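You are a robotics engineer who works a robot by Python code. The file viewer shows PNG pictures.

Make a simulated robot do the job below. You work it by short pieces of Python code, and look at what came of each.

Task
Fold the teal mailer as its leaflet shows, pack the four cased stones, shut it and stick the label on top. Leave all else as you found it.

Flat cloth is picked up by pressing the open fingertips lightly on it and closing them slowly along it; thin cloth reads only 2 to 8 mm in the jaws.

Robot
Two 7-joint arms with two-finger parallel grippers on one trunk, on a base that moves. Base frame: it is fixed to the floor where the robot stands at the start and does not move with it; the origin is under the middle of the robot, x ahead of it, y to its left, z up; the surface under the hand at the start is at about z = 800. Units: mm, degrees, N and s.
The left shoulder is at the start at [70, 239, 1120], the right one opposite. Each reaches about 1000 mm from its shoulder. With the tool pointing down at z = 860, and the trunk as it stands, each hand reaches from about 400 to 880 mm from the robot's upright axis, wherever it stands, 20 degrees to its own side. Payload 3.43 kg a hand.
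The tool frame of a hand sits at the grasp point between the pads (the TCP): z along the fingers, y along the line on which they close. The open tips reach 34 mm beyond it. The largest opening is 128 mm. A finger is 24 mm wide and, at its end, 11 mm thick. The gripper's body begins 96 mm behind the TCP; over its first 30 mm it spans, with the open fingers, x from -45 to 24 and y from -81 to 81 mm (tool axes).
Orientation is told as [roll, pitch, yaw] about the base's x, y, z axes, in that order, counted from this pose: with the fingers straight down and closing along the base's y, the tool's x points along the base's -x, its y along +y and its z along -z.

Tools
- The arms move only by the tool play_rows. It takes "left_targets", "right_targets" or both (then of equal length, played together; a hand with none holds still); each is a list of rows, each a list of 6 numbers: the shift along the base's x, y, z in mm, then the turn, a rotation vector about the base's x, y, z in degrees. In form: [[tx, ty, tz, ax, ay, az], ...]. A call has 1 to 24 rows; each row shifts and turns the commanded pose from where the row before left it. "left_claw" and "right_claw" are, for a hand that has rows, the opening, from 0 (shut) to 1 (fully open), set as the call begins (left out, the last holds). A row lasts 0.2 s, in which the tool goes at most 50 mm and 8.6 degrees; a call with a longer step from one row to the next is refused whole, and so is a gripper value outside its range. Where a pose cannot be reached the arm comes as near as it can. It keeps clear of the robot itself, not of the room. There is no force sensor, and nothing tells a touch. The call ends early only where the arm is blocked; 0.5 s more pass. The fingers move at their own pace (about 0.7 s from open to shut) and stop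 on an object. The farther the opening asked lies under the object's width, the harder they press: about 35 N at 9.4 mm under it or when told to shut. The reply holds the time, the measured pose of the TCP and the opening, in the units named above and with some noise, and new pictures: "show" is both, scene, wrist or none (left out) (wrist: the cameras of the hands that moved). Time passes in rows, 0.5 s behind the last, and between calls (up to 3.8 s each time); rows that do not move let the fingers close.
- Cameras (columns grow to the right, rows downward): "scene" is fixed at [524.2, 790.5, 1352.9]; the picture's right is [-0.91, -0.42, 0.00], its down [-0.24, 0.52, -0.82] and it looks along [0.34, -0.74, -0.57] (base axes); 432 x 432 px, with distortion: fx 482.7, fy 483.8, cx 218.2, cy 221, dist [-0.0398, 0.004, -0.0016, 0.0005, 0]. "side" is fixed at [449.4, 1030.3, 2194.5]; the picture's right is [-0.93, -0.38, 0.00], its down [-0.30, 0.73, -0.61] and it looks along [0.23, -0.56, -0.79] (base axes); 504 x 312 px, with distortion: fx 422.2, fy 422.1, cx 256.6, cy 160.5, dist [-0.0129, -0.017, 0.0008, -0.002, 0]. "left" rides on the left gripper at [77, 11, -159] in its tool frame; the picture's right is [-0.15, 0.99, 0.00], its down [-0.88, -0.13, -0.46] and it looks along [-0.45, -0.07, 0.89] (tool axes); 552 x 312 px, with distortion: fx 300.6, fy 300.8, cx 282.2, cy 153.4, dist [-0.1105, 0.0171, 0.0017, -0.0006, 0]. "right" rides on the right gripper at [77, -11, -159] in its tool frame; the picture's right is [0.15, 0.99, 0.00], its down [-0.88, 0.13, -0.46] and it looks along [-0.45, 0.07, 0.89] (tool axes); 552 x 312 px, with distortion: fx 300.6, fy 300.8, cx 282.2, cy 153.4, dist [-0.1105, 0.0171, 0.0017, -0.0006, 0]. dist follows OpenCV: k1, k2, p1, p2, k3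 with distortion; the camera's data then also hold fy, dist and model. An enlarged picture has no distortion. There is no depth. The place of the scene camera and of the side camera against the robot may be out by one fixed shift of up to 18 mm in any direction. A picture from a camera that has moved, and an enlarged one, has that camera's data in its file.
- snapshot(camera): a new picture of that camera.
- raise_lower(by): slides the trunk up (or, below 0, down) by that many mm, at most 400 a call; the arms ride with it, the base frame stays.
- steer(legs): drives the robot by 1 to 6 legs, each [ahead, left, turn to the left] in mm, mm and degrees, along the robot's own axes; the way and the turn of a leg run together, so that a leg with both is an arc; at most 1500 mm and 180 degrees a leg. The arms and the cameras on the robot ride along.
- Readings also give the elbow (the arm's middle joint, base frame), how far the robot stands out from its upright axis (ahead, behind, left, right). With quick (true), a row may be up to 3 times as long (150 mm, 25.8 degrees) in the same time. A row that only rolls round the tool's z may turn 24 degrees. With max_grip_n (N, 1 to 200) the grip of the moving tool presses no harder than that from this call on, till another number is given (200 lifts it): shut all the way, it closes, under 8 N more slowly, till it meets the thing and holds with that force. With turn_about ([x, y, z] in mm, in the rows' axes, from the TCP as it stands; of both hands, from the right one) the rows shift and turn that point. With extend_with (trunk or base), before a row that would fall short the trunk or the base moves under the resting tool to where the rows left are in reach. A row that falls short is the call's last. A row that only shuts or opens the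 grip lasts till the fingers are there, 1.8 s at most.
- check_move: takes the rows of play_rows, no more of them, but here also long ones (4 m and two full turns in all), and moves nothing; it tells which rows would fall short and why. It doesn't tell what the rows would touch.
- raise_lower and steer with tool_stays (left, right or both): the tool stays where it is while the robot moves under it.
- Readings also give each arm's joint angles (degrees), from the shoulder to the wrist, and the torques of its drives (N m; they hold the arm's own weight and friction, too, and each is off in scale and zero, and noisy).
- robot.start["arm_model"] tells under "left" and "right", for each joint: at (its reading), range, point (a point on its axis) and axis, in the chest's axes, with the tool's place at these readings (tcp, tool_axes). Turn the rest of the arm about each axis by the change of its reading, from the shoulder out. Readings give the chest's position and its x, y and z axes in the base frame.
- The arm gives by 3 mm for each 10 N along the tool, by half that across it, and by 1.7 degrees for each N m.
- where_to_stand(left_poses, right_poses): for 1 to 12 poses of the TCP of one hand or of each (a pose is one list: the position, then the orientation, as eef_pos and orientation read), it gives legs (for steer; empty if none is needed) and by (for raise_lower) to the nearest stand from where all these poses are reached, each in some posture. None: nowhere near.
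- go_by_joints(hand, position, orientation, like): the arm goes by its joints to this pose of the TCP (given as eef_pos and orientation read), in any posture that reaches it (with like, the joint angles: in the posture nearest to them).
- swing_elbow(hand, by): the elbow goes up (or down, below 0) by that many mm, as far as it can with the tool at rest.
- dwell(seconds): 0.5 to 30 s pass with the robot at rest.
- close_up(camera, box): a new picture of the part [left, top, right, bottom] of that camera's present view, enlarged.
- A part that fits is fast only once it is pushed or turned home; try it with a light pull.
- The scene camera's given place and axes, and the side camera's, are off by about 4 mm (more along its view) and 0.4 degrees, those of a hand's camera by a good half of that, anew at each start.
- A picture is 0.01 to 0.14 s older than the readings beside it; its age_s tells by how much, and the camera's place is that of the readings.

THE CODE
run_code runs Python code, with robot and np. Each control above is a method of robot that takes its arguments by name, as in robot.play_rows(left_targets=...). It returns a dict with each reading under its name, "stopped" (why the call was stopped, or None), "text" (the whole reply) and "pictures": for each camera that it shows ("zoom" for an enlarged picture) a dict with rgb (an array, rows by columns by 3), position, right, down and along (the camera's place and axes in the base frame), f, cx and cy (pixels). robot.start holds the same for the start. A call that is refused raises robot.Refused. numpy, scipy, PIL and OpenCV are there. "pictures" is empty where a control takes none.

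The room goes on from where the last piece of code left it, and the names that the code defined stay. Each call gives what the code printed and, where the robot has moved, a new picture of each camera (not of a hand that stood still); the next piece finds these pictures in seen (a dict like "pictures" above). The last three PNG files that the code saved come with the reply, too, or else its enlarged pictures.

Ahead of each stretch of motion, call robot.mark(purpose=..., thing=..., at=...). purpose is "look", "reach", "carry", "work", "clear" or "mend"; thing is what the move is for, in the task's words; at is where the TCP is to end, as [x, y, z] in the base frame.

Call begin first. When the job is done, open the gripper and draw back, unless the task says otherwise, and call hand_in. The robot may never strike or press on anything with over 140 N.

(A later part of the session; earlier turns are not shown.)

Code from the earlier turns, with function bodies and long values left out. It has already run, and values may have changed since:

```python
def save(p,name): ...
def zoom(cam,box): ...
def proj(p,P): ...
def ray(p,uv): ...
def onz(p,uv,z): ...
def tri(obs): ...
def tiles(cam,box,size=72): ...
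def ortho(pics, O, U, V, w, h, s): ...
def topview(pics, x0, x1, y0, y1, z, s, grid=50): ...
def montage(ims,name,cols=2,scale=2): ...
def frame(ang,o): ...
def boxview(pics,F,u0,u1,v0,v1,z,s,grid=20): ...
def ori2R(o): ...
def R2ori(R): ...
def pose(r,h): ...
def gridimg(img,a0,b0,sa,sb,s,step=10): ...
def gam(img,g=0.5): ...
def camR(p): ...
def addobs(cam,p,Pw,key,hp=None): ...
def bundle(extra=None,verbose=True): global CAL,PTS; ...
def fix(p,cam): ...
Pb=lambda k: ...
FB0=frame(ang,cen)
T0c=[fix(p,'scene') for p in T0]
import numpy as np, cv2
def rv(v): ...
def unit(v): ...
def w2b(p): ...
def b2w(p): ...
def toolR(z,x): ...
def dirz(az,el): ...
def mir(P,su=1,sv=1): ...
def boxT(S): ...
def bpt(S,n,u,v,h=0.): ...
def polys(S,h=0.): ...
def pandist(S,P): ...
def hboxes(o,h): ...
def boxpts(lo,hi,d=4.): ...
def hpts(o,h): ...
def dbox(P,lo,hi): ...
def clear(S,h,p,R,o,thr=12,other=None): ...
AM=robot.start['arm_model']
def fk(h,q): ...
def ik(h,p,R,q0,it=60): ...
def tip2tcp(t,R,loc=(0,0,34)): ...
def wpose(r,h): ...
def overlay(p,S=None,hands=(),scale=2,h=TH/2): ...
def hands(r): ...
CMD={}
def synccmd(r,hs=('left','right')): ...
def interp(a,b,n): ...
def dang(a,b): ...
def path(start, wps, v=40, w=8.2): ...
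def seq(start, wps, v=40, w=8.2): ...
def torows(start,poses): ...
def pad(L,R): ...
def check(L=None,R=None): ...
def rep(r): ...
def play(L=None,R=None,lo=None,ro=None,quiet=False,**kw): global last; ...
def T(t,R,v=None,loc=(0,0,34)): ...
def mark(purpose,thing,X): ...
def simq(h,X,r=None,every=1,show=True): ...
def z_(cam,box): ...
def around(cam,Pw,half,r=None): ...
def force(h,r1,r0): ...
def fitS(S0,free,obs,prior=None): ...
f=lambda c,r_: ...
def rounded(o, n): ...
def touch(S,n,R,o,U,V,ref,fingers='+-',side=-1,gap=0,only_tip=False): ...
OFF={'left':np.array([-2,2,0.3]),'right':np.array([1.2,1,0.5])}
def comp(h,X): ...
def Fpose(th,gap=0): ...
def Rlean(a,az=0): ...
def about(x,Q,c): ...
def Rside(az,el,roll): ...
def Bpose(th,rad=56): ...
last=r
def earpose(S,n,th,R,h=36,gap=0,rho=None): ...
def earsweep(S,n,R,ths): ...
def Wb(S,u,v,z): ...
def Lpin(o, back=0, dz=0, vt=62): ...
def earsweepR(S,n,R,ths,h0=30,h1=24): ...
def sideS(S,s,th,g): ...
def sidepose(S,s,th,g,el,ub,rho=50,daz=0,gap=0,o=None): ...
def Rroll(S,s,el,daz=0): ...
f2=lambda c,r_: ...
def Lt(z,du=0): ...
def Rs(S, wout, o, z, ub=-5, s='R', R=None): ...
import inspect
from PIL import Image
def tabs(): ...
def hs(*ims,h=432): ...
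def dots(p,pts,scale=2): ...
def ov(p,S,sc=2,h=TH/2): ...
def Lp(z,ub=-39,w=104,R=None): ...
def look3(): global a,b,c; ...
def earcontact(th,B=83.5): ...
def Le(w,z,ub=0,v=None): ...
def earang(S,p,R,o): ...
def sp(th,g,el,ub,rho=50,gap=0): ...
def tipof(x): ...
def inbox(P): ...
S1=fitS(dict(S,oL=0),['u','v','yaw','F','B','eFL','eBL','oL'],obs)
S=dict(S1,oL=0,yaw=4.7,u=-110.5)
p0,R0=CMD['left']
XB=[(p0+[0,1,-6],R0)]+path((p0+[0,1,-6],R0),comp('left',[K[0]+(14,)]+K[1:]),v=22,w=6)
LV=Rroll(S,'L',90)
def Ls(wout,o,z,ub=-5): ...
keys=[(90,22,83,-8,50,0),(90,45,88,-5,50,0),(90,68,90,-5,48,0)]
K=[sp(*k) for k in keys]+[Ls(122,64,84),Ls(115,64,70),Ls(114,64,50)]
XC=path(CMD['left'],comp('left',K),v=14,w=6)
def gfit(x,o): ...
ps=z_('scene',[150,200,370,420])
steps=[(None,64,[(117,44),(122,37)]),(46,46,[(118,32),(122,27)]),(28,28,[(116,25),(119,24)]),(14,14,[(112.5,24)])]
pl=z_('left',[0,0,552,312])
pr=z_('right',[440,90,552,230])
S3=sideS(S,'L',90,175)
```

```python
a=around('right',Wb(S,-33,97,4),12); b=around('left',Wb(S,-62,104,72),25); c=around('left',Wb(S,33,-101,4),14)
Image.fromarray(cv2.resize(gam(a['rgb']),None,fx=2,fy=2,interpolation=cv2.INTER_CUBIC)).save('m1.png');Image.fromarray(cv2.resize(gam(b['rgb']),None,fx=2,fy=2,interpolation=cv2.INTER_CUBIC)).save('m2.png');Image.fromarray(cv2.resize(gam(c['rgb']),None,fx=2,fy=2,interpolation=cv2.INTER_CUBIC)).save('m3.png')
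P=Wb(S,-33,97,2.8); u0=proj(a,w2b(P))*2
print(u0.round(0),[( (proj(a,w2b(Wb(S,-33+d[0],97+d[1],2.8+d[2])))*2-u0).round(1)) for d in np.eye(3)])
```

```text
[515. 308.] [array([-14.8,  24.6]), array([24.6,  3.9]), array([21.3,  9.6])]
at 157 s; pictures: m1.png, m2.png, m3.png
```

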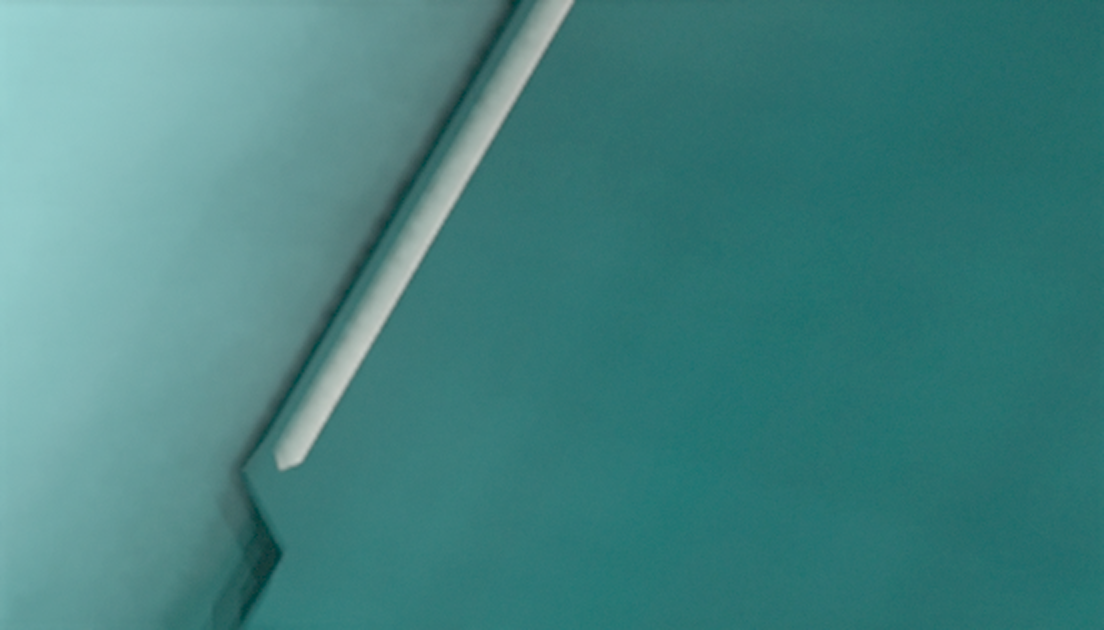

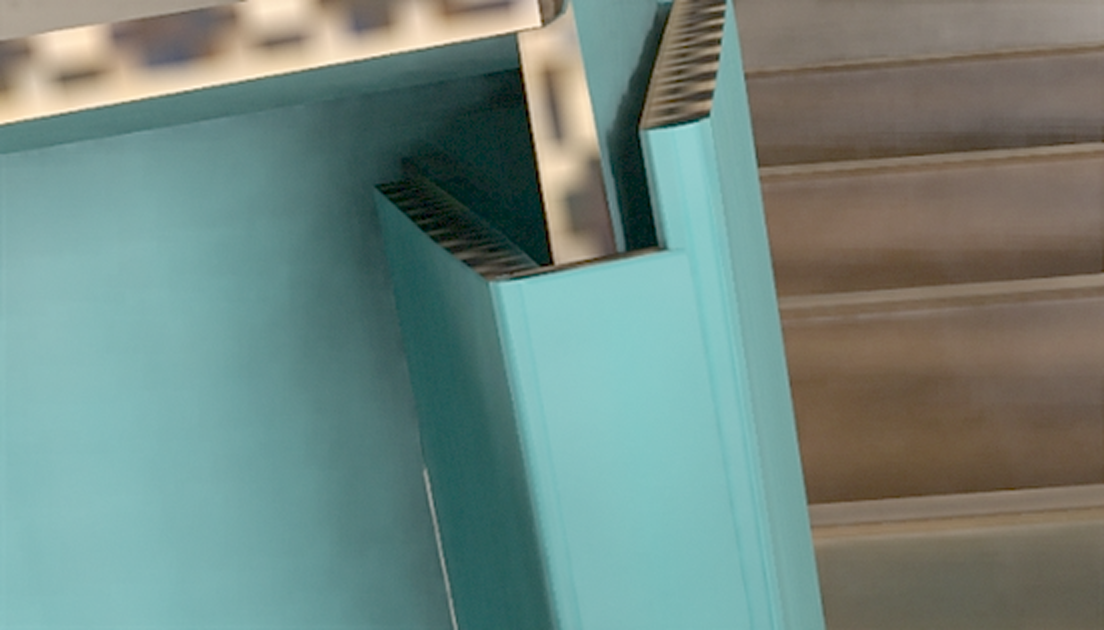

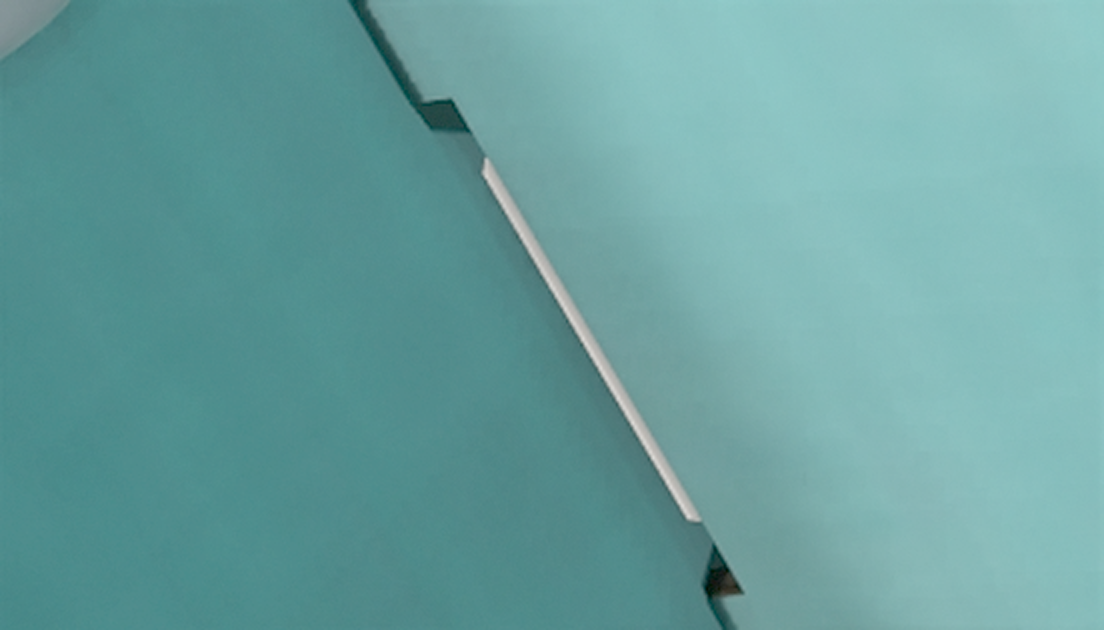

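```python
X=comp('left',[Ls(110,9,24)]*6)
mark('work','left inner wall of the mailer',X)
play(L=X,lo=0,max_grip_n=25)
a=around('right',Wb(S,-30,101,4),20); b=around('left',Wb(S,-62,104,72),25)
Image.fromarray(cv2.resize(gam(a['rgb']),None,fx=2,fy=2,interpolation=cv2.INTER_CUBIC)).save('m1.png');Image.fromarray(cv2.resize(gam(b['rgb']),None,fx=2,fy=2,interpolation=cv2.INTER_CUBIC)).save('m2.png')
P=Wb(S,-33,97,2.8); u0=proj(a,w2b(P))*2
print(u0.round(0),[( (proj(a,w2b(Wb(S,-33+d[0],97+d[1],2.8+d[2])))*2-u0).round(1)) for d in np.eye(3)])
```

```text
left tip [-124.7  129.1   25.6] err [-2.   0.9  1.6] rot [-0.7  0.1  0. ] open 13.2 q [110, 26, -123, 103, -76, 63, -107] elb [-268.  405.  443.]
right tip [-110.   -78.4   22.5] err [0.1 2.2 0.2] rot [-0.   0.2 -0.3] open 9.1 q [101, 23, -111, 97, -82, 73, -114] elb [-248. -375.  393.]
t 158.8 stopped None chest [-714.    1.  322.]
[744. 256.] [array([-9.1, 15.2]), array([15.2,  2.4]), array([13.1,  5.9])]
at 159 s; pictures: scene, left, side, m1.png, m2.png
```

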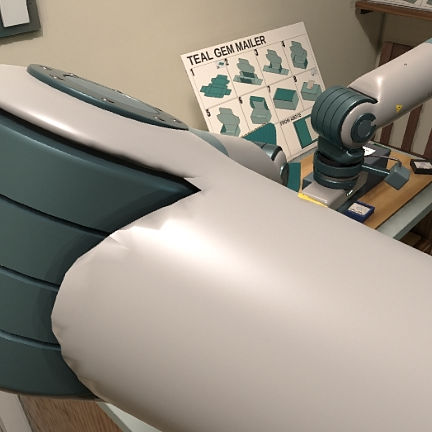

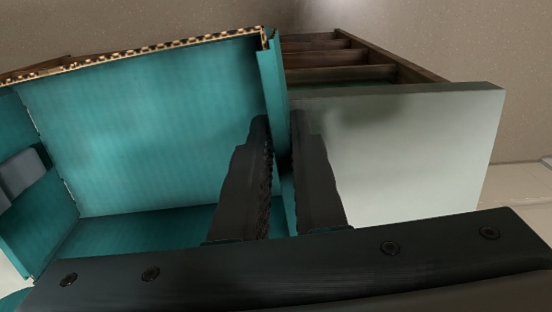

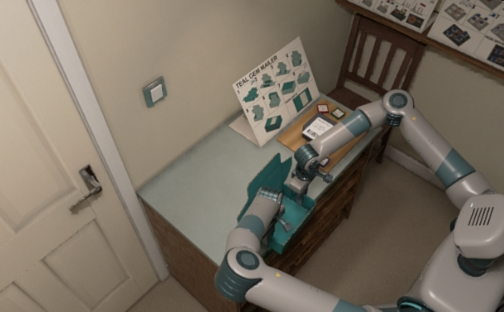

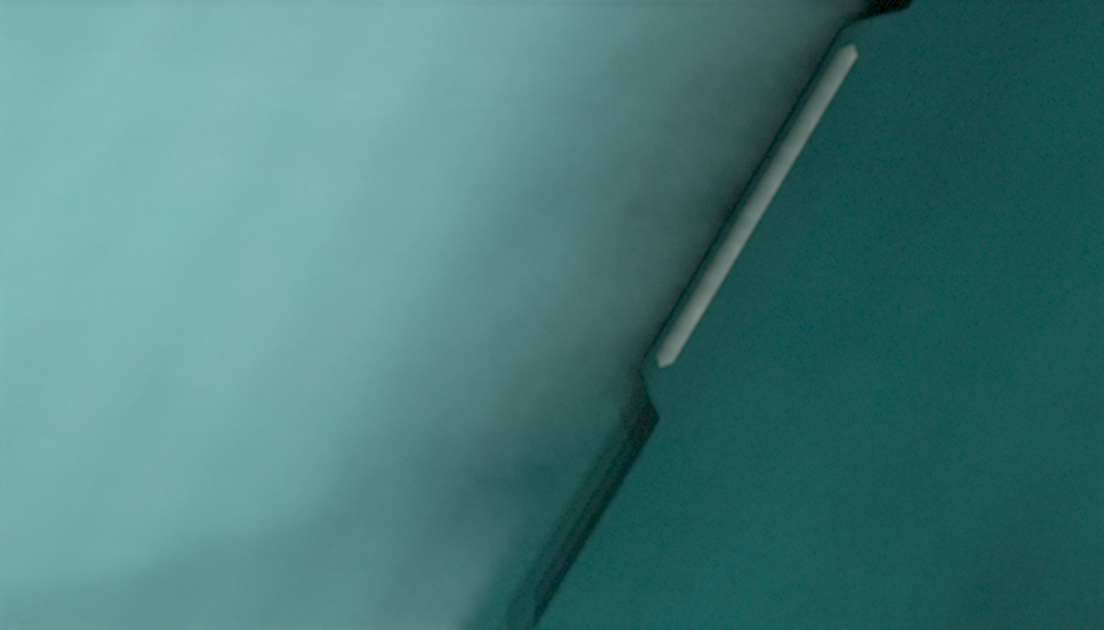

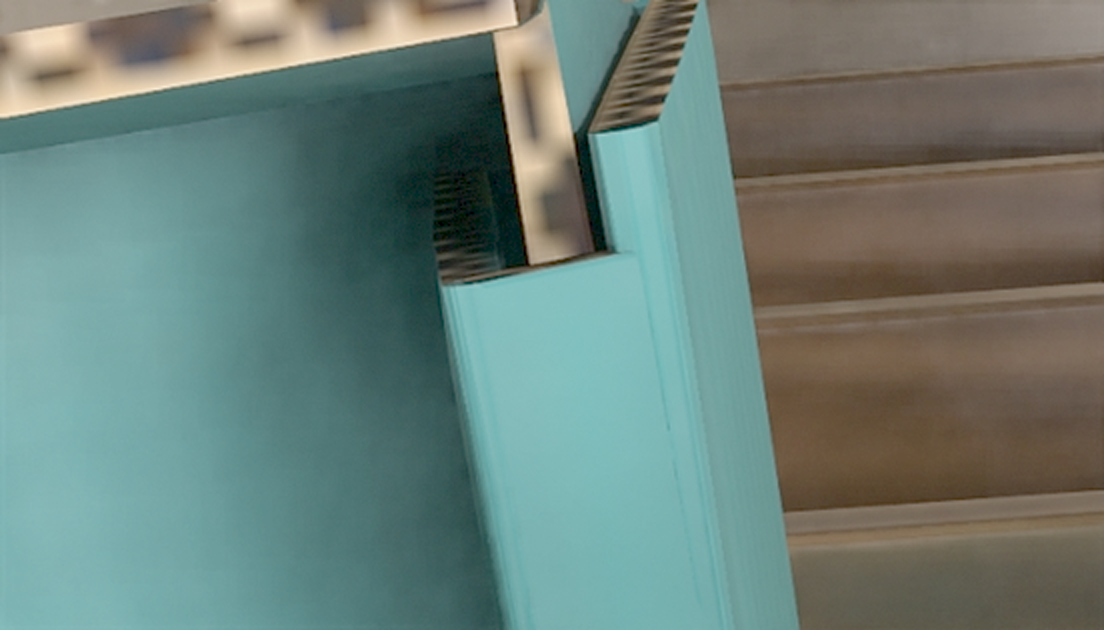

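```python
X=[CMD['left']]*4
play(L=X,lo=0,max_grip_n=200)
def lookL():
    global a,b
    a=around('right',Wb(S,-30,101,4),20); b=around('left',Wb(S,-62,104,72),25)
    Image.fromarray(cv2.resize(gam(a['rgb']),None,fx=2,fy=2,interpolation=cv2.INTER_CUBIC)).save('m1.png');Image.fromarray(cv2.resize(gam(b['rgb']),None,fx=2,fy=2,interpolation=cv2.INTER_CUBIC)).save('m2.png')
    P=Wb(S,-33,97,2.8); u0=proj(a,w2b(P))*2
    print(u0.round(0),[( (proj(a,w2b(Wb(S,-33+d[0],97+d[1],2.8+d[2])))*2-u0).round(1)) for d in np.eye(3)])
lookL()
```

```text
left tip [-124.1  129.7   27.3] err [-1.4  1.1  3.3] rot [-0.1  0.2  0.1] open 8.5 q [110, 26, -123, 103, -76, 63, -107] elb [-269.  399.  445.]
right tip [-110.3  -80.    22.8] err [-0.3  0.7  0.5] rot [-0.1  0.1 -0.3] open 9.1 q [101, 23, -111, 97, -82, 73, -114] elb [-250. -373.  388.]
t 159.7 stopped None chest [-714.    1.  322.]
[741. 250.] [array([-9.1, 15.2]), array([15.2,  2.4]), array([13.1,  5.9])]
at 160 s; pictures: scene, left, side, m1.png, m2.png
```

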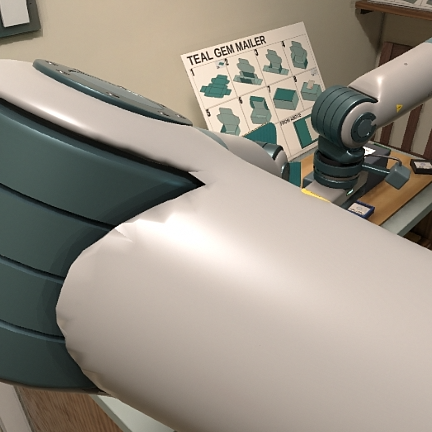

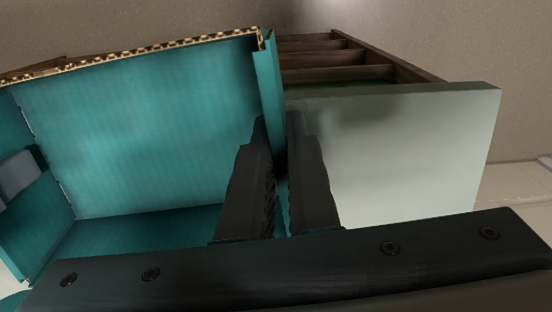

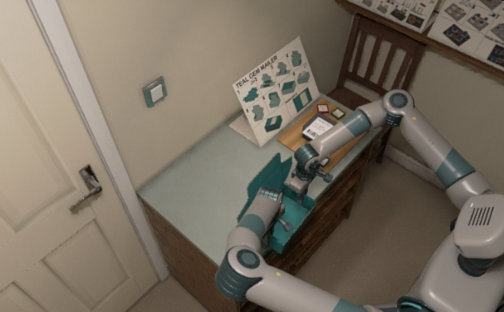

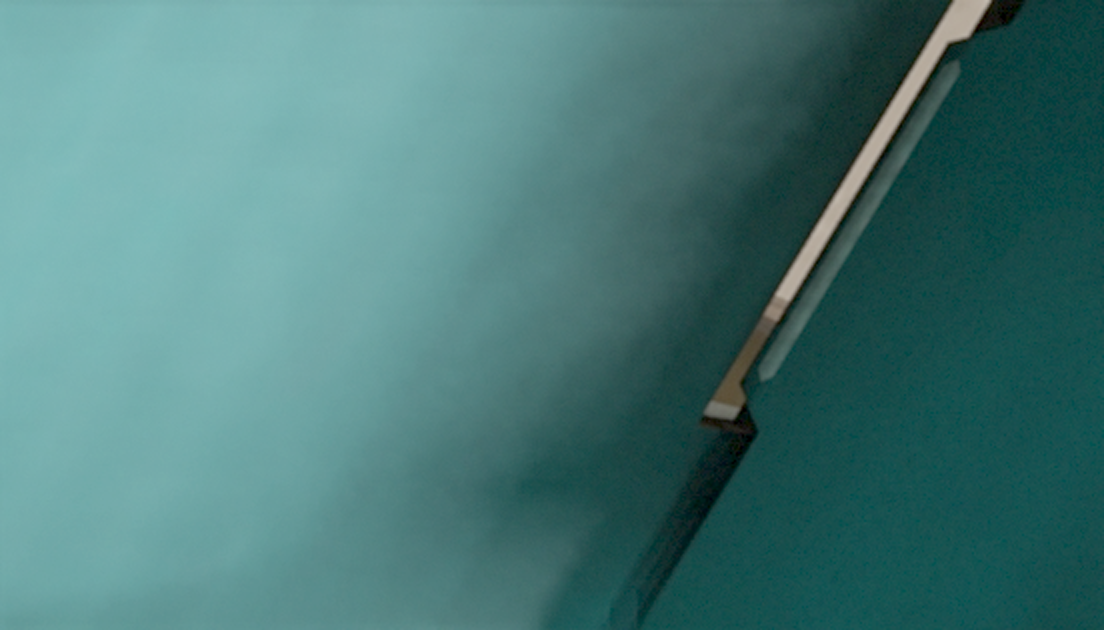

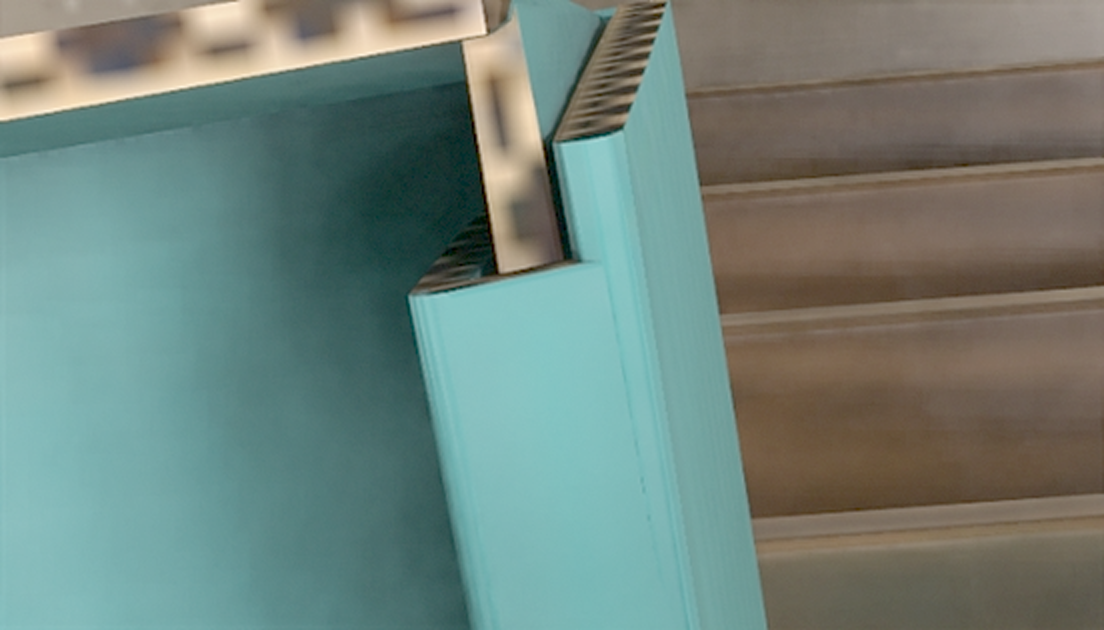

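```python
SN=dict(S,u=-35,v=-70,yaw=0,oL=90,sL=72,iL=108); S.update(oL=90,sL=72,iL=108)
def Sat(f): return dict(S,**{k:S[k]+(SN[k]-S[k])*f for k in('u','v','yaw')})
def moved(x,S0,S1_):
    Q=rv([0,0,S1_['yaw']-S0['yaw']]); c0=np.array([S0['u'],S0['v'],0]); c1=np.array([S1_['u'],S1_['v'],0]); return (c1+Q@(x[0]-c0),Q@x[1])
RPr=Rside(47,15,0)
def Rp(z,ub=-39,w=102,S_=None): return T(Wb(S_ or SN,ub,w,z),RPr,loc=(-12,0,34))
p0,R0=CMD['right']; up=(p0+[0,0,82],R0)
I=interp(up,Rp(90),20)
XR0=path(CMD['right'],[up],v=30)
XR=path(up,comp('right',[T([-135,-125,125],I[7][1]),T([-118,-60,120],I[14][1]),Rp(100,ub=-48,w=90),Rp(88)+(14,)]),v=40,w=8.4)
n=len(XR); x0=(CMD['left'][0]+[0,0,1.5],CMD['left'][1])
fs=[0.5-0.5*np.cos(np.pi*min(1,(i+1)/11)) for i in range(n)]
XL=[moved(x0,S,Sat(f_)) for f_ in fs]
for i in range(n): print(i,tipof(XR[i]).round(0),clear(Sat(fs[i]),'right',XR[i][0],XR[i][1],10 if i<4 else 0,10,other=('left',XL[i][0],XL[i][1],9)))
simq('right',XR0+XR,every=3); simq('left',XL,every=5); check(L=XL,R=XR0+XR)
```

```text
0 [-115.  -87.  106.] []
1 [-119.  -93.  109.] []
2 [-123. -100.  111.] []
3 [-127. -106.  114.] []
4 [-130. -112.  117.] []
5 [-133. -119.  120.] []
6 [-135. -125.  124.] []
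7 [-134. -115.  123.] []
8 [-131. -104.  122.] []
9 [-128.  -93.  121.] []
10 [-126.  -82.  121.] []
11 [-122.  -72.  120.] []
12 [-119.  -63.  119.] []
13 [-112.  -46.  118.] []
14 [-103.  -26.  116.] []
15 [-95.  -8. 114.] []
16 [-87.  10. 112.] []
17 [-79.  25. 107.] [('tip+', 'O:fin-', 18.1)]
18 [-72.  33.  98.] [('tip+', 'sL', 8.1), ('tip+', 'iL', 8.1), ('tip+', 'O:fin+', 15.3), ('tip+', 'O:fin-', 11.6), ('tip-', 'oL', 9.8), ('tip-', 'sL', 8.0), ('tip-', 'iL', 8.0), ('tip-', 'O:fin+', 19.8)]
0 [ 100.   24. -106.   97.  -82.   78. -114.] 0.0 0.0 [-248. -382.  386.]
3 [ 102.   28.  -99.   97.  -76.   81. -111.] 0.0 0.0 [-261. -409.  398.]
6 [  97.   38.  -93.  100.  -70.   75. -100.] 0.0 0.0 [-295. -480.  361.]
9 [ 90.  49. -86. 105. -66.  65. -87.] 0.0 0.0 [-345. -543.  321.]
12 [ 82.  53. -83. 111. -69.  48. -68.] 0.0 0.0 [-368. -563.  284.]
15 [ 76.  55. -84. 119. -89.  27. -34.] 0.0 0.0 [-384. -572.  258.]
18 [  49.   43.  -58.  124. -136.   37.   14.] 0.0 0.0 [-386. -512.  118.]
21 [  28.   19.  -33.  122. -146.   55.    5.] 0.0 0.0 [-433. -363.  -29.]
0 [ 103.   28. -113.  101.  -82.   72. -106.] 0.0 0.0 [-264.  416.  398.]
5 [  94.   21. -101.   88.  -86.   81. -112.] 0.0 0.0 [-239.  366.  347.]
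10 [  93.   14. -100.   76.  -85.   82. -118.] 0.0 0.0 [-225.  312.  340.]
15 [  93.   14. -100.   76.  -85.   82. -118.] 0.0 0.0 [-225.  312.  340.]
18 [  93.   14. -100.   76.  -85.   82. -118.] 0.0 0.0 [-225.  312.  340.]
left 19 every row is in reach
right 22 every row is in reach
at 160 s; pictures: scene, side
```

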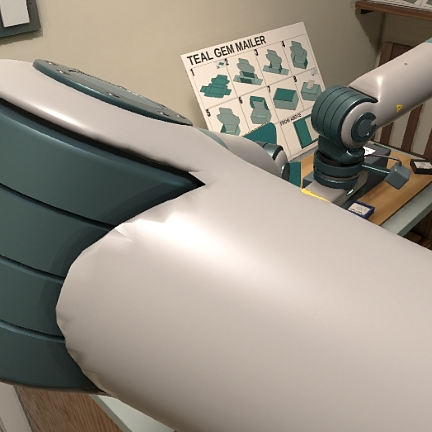

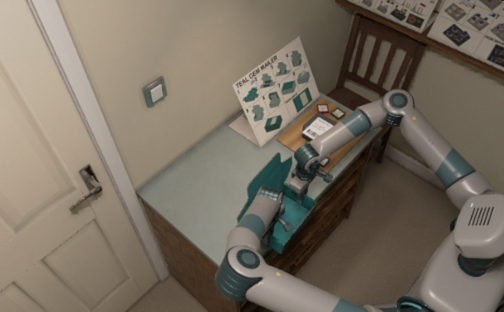

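```python
mark('clear','right side wall of the mailer',XR0)
play(R=XR0,ro=20,quiet=True,max_grip_n=200)
mark('carry','mailer, back onto the table',XL)
play(L=XL+[XL[-1]],R=XR+[XR[-1]],ro=0)
S=dict(SN); r3=last
pr=z_('right',[0,0,552,312]); pl=z_('left',[0,0,552,312]); ps=z_('scene',[150,120,370,340])
Image.fromarray(ov(pr,S)).save('m1.png');Image.fromarray(ov(pl,S)).save('m2.png');Image.fromarray(ov(ps,S)).save('m3.png')
```

```text
left tip [-40.7  34.3  26.3] err [-1.9  0.6  0.8] rot [ 0.   0.3 -0.1] open 8.4 q [104, 11, -118, 78, -70, 69, -121] elb [-232.  295.  409.]
right tip [-74.1  32.5  99.1] err [-1.7 -1.   0.8] rot [-0.1  0.   0.1] open 0.1 q [97, 32, -127, 123, -24, -45, -62] elb [-274. -443.  354.]
t 166.4 stopped None chest [-714.   -0.  325.]
at 166 s; pictures: scene, right, left, side, m1.png, m2.png, m3.png
```

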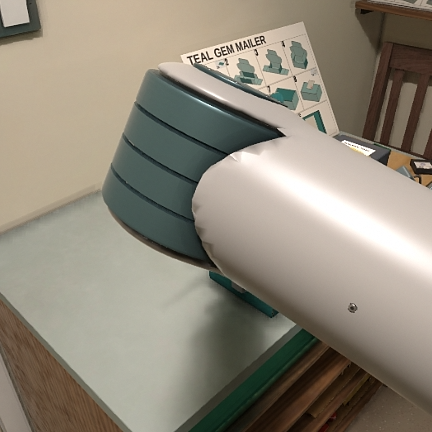

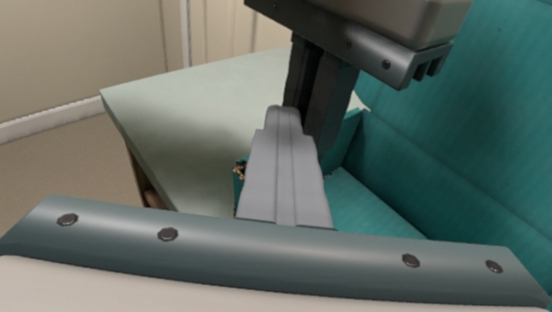

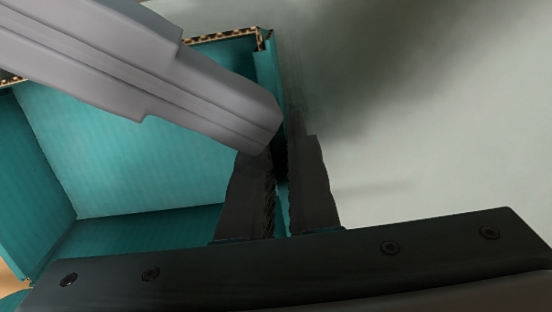

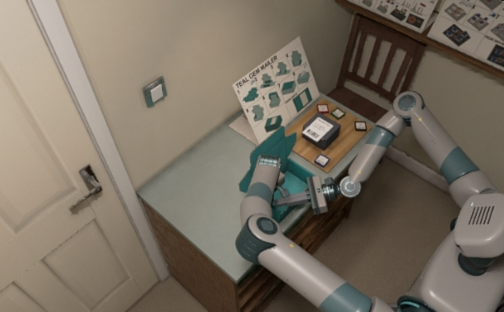

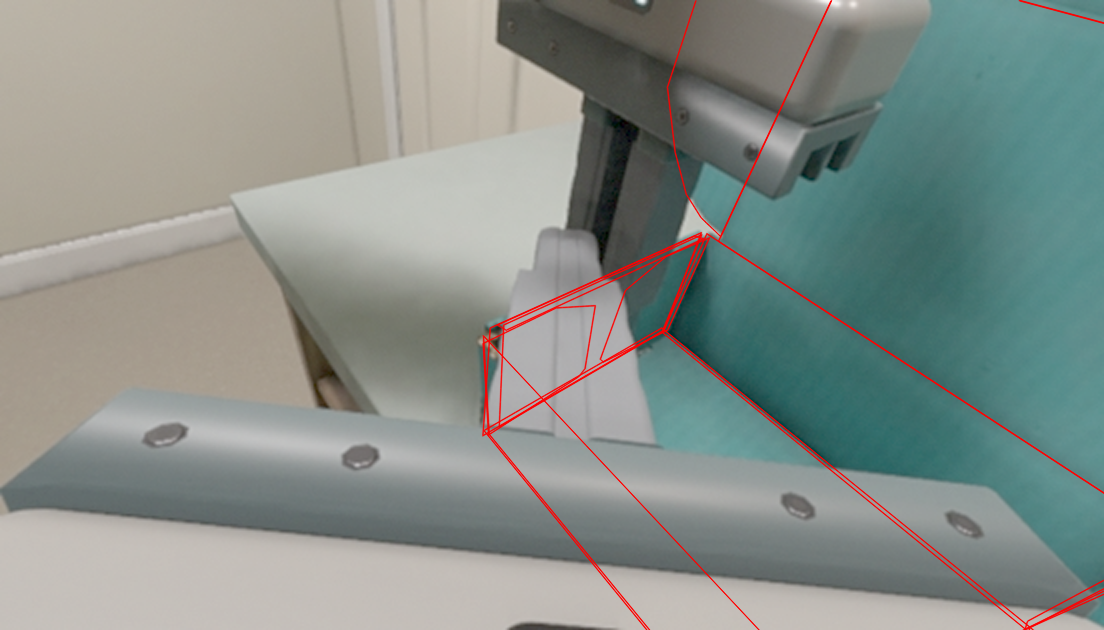

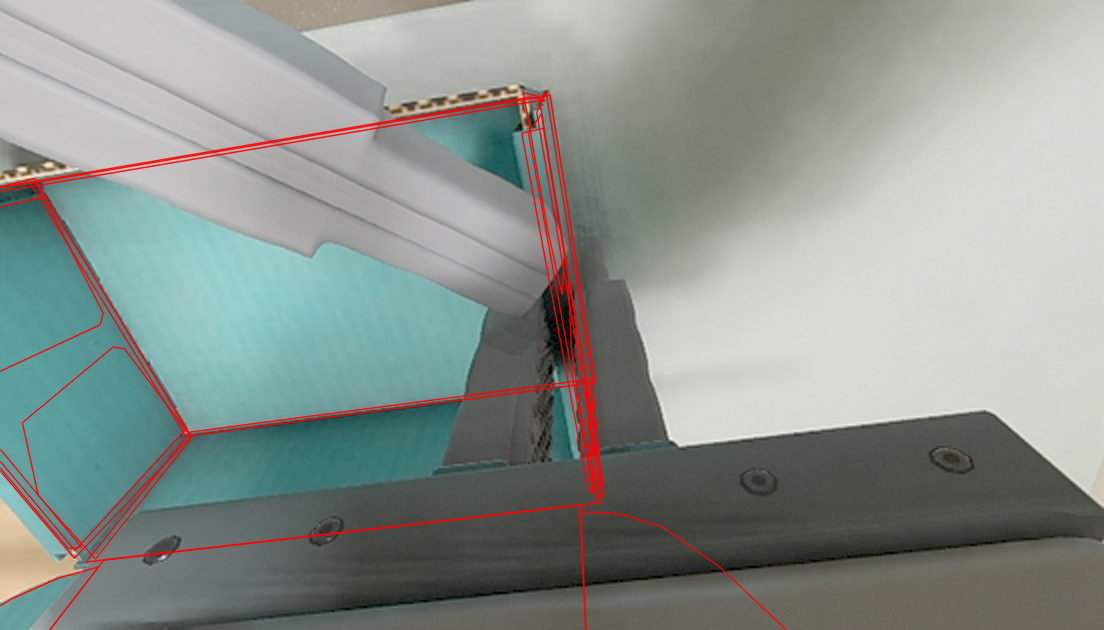

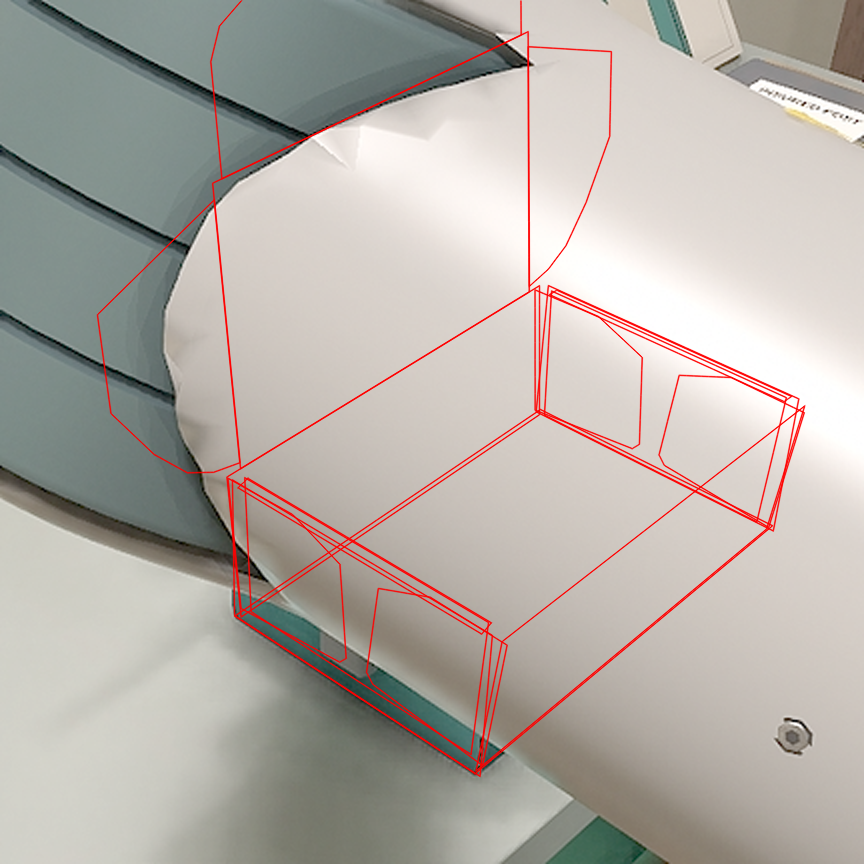

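```python
X=comp('right',[Rp(z,w=103) for z in(81,75,69,64,61,61)])
mark('work','top of the left inner wall',X)
play(R=X)
print(force('right',last,r3))
def lookL():
    global a,b
    a=around('right',Wb(S,44,101,6),14); b=around('left',Wb(S,-50,104,72),45)
    Image.fromarray(cv2.resize(gam(gam(a['rgb'])),None,fx=2,fy=2,interpolation=cv2.INTER_CUBIC)).save('m1.png');Image.fromarray(cv2.resize(gam(b['rgb']),None,fx=2,fy=2,interpolation=cv2.INTER_CUBIC)).save('m2.png')
    P=Wb(S,44,100,2.8); u0=proj(a,w2b(P))*2
    print(u0.round(0),[( (proj(a,w2b(Wb(S,44+d[0],100+d[1],2.8+d[2])))*2-u0).round(1)) for d in np.eye(3)])
lookL()
```

```text
left tip [-40.7  34.6  26.3] err [-2.   0.6  0.8] rot [ 0.3  0.1 -0.1] open 8.5 q [104, 11, -118, 77, -70, 69, -121] elb [-232.  290.  410.]
right tip [-71.2  36.6  88.7] err [ 1.1  1.8 16. ] rot [ 1.3 -2.   0.4] open 0.1 q [93, 32, -125, 121, -29, -45, -61] elb [-272. -443.  323.]
t 167.6 stopped None chest [-716.   -0.  326.]
[  1.8  -2.4 -30.6]
[652. 343.] [array([14.2, -8.1]), array([-16. , -13.1]), array([  5.8, -15.7])]
at 168 s; pictures: scene, right, side, m1.png, m2.png
```

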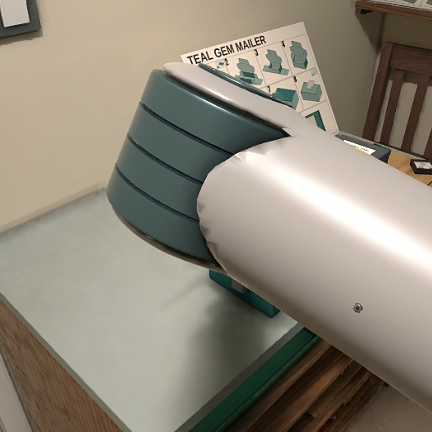

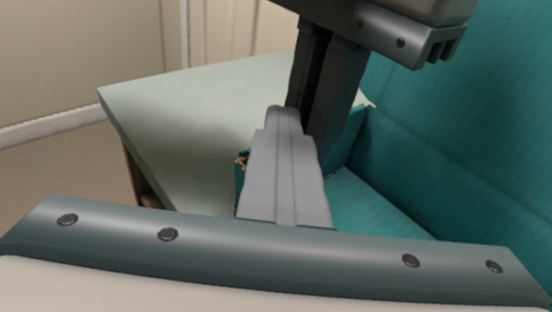

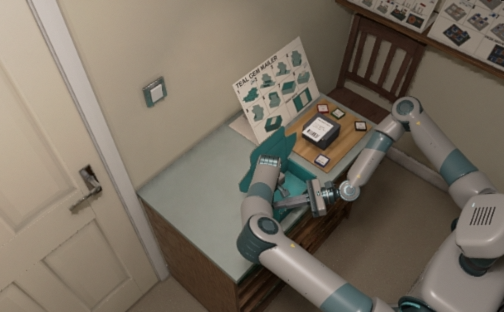

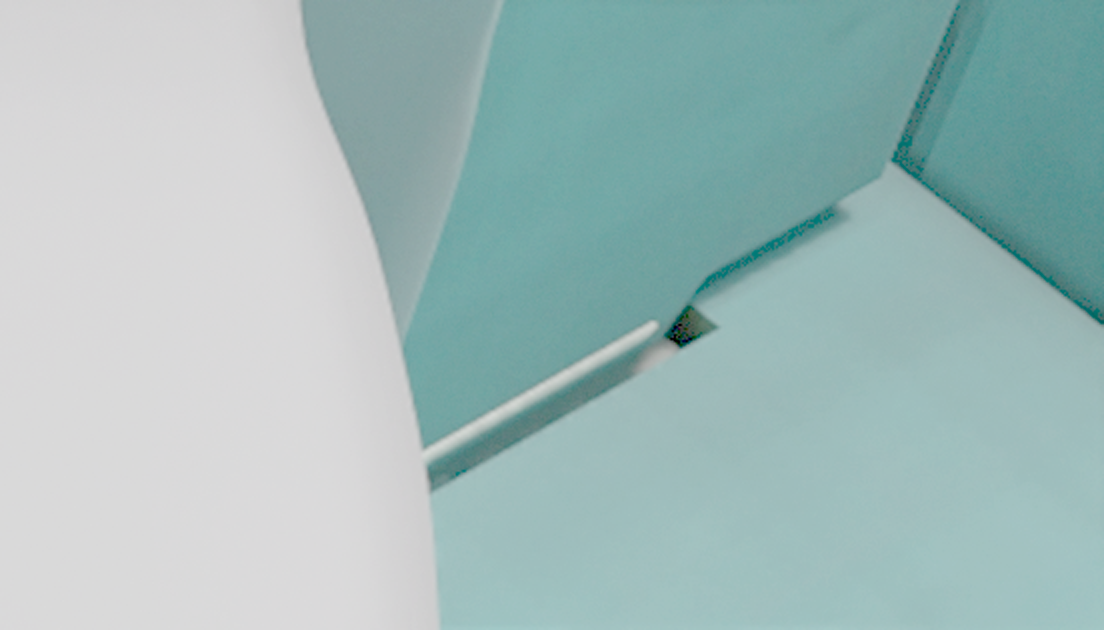

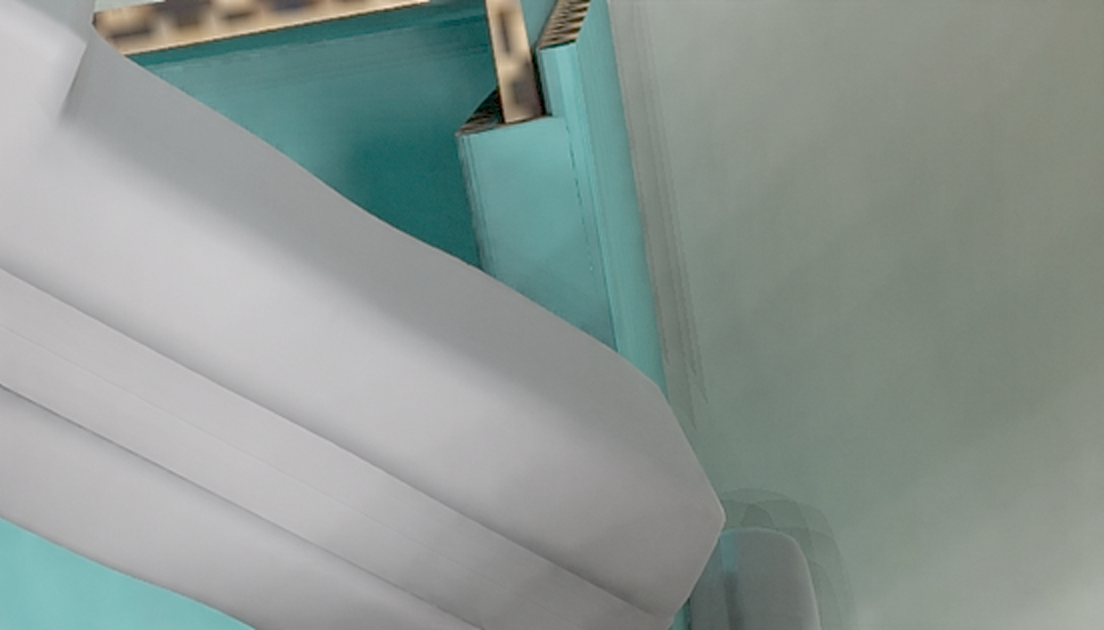

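```python
x=CMD['left']; X=[(x[0]+[0,0,-d],x[1]) for d in(1,2,3,3,3)]
mark('work','left inner wall of the mailer',X)
play(L=X,lo=0,max_grip_n=4)
print(force('right',last,r3))
lookL()
```

```text
left tip [-40.9  34.5  25.5] err [-2.4  0.6  3. ] rot [ 0.2 -0.2 -0.1] open 9.7 q [104, 11, -119, 78, -70, 68, -120] elb [-231.  292.  409.]
right tip [-71.6  35.3  87.3] err [ 0.5  0.6 14.5] rot [ 1.5 -1.9  0.1] open 0.1 q [93, 32, -125, 121, -29, -45, -61] elb [-273. -445.  323.]
t 168.9 stopped None chest [-716.   -0.  325.]
[ -0.2  -1.5 -26.9]
[503. 372.] [array([14.2, -8.1]), array([-15.9, -13. ]), array([  5.6, -15.6])]
at 169 s; pictures: scene, side, m1.png, m2.png
```

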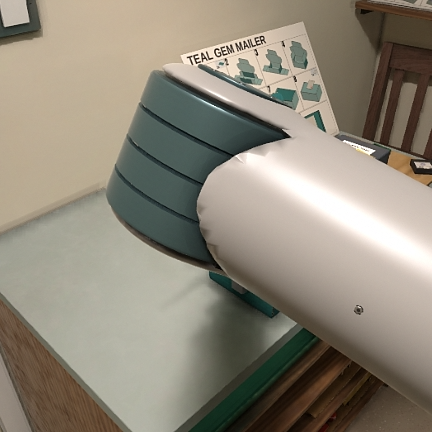

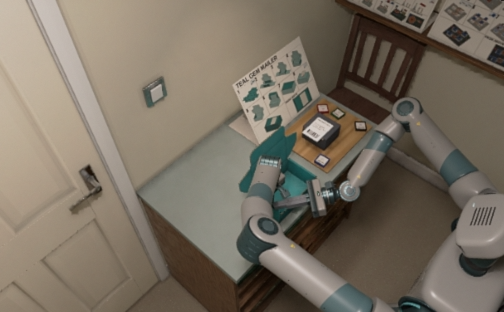

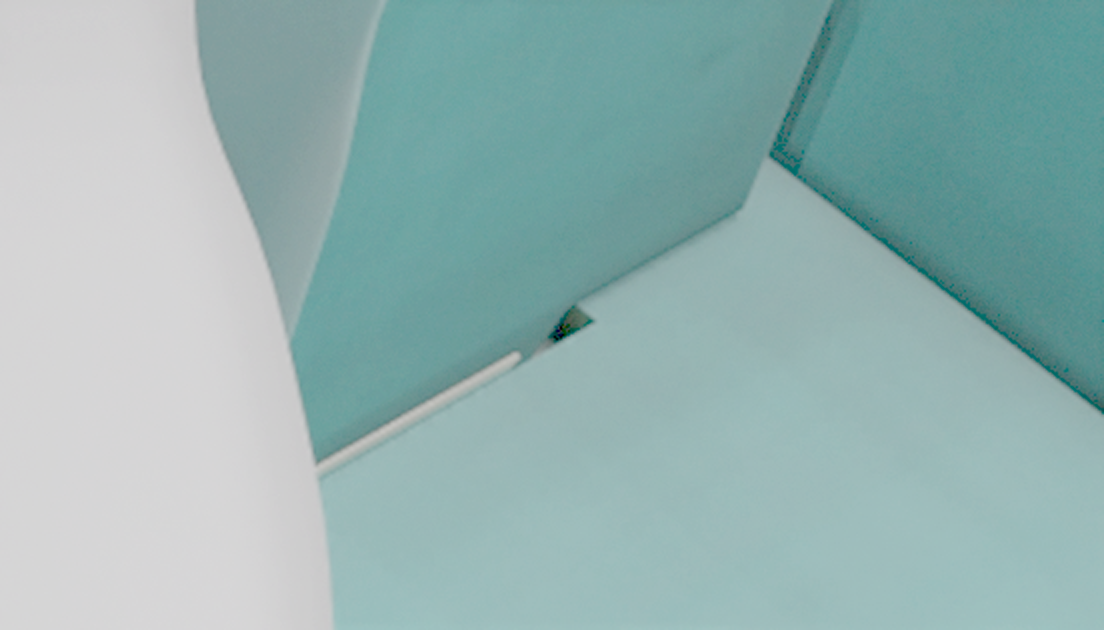

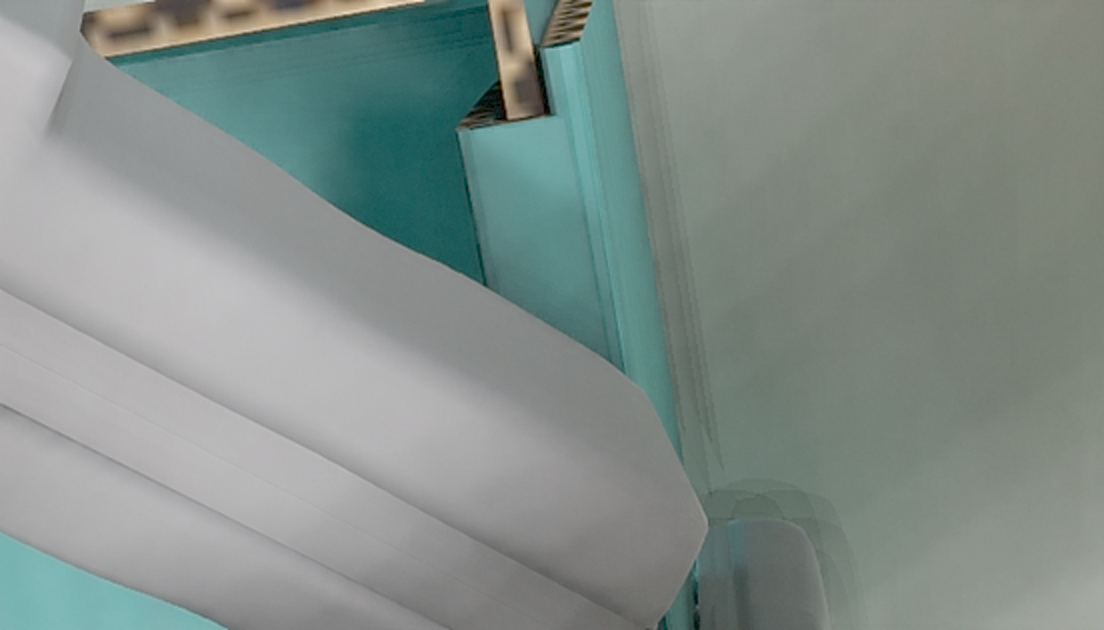

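```python
for n in['T0c','S0c','R0c','L0c']:
    v=globals()[n]; print(n,type(v),len(v), (b2w(v[0]['position']).round(0) if isinstance(v,list) else b2w(v['position']).round(0)))
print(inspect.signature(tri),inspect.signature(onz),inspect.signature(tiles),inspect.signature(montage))
print(AM['left']['range']); print([ (k,last[k]) for k in last if 'stand' in k or 'out' in k]); print(last['text'][-700:])
st={'Z':(-45,-303),'I':(-62,-565),'B':(55,-565),'S':(125,-555)}
SD={k:around('side',np.array([*v,20.]),11) for k,v in st.items()}
Image.fromarray(np.vstack([hs(SD['Z']['rgb'],SD['I']['rgb'],h=468),hs(SD['B']['rgb'],SD['S']['rgb'],h=468)])).save('m1.png')
Image.fromarray(boxview(T0c,FB0,-120,190,-640,-250,800+22,3,20)).save('m2.png')
```

```text
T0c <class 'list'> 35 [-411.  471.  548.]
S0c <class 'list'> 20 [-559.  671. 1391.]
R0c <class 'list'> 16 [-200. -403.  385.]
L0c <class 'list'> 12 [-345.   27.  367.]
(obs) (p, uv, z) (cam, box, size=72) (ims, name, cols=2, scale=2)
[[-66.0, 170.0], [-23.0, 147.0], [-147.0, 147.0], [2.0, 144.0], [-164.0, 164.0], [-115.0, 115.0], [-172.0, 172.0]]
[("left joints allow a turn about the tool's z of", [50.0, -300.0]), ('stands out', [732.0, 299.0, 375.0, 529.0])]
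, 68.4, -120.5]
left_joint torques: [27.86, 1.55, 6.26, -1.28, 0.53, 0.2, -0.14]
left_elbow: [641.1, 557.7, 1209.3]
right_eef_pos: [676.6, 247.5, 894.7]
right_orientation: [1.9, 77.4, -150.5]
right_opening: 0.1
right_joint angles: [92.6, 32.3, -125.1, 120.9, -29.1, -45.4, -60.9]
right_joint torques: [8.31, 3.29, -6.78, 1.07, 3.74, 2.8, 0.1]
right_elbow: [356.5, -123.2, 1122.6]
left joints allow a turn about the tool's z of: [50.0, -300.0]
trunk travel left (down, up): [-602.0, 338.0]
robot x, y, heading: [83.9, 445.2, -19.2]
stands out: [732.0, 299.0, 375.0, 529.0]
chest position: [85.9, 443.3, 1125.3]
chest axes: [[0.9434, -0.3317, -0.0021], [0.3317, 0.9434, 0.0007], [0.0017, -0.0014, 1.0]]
at 169 s; pictures: m1.png, m2.png
```

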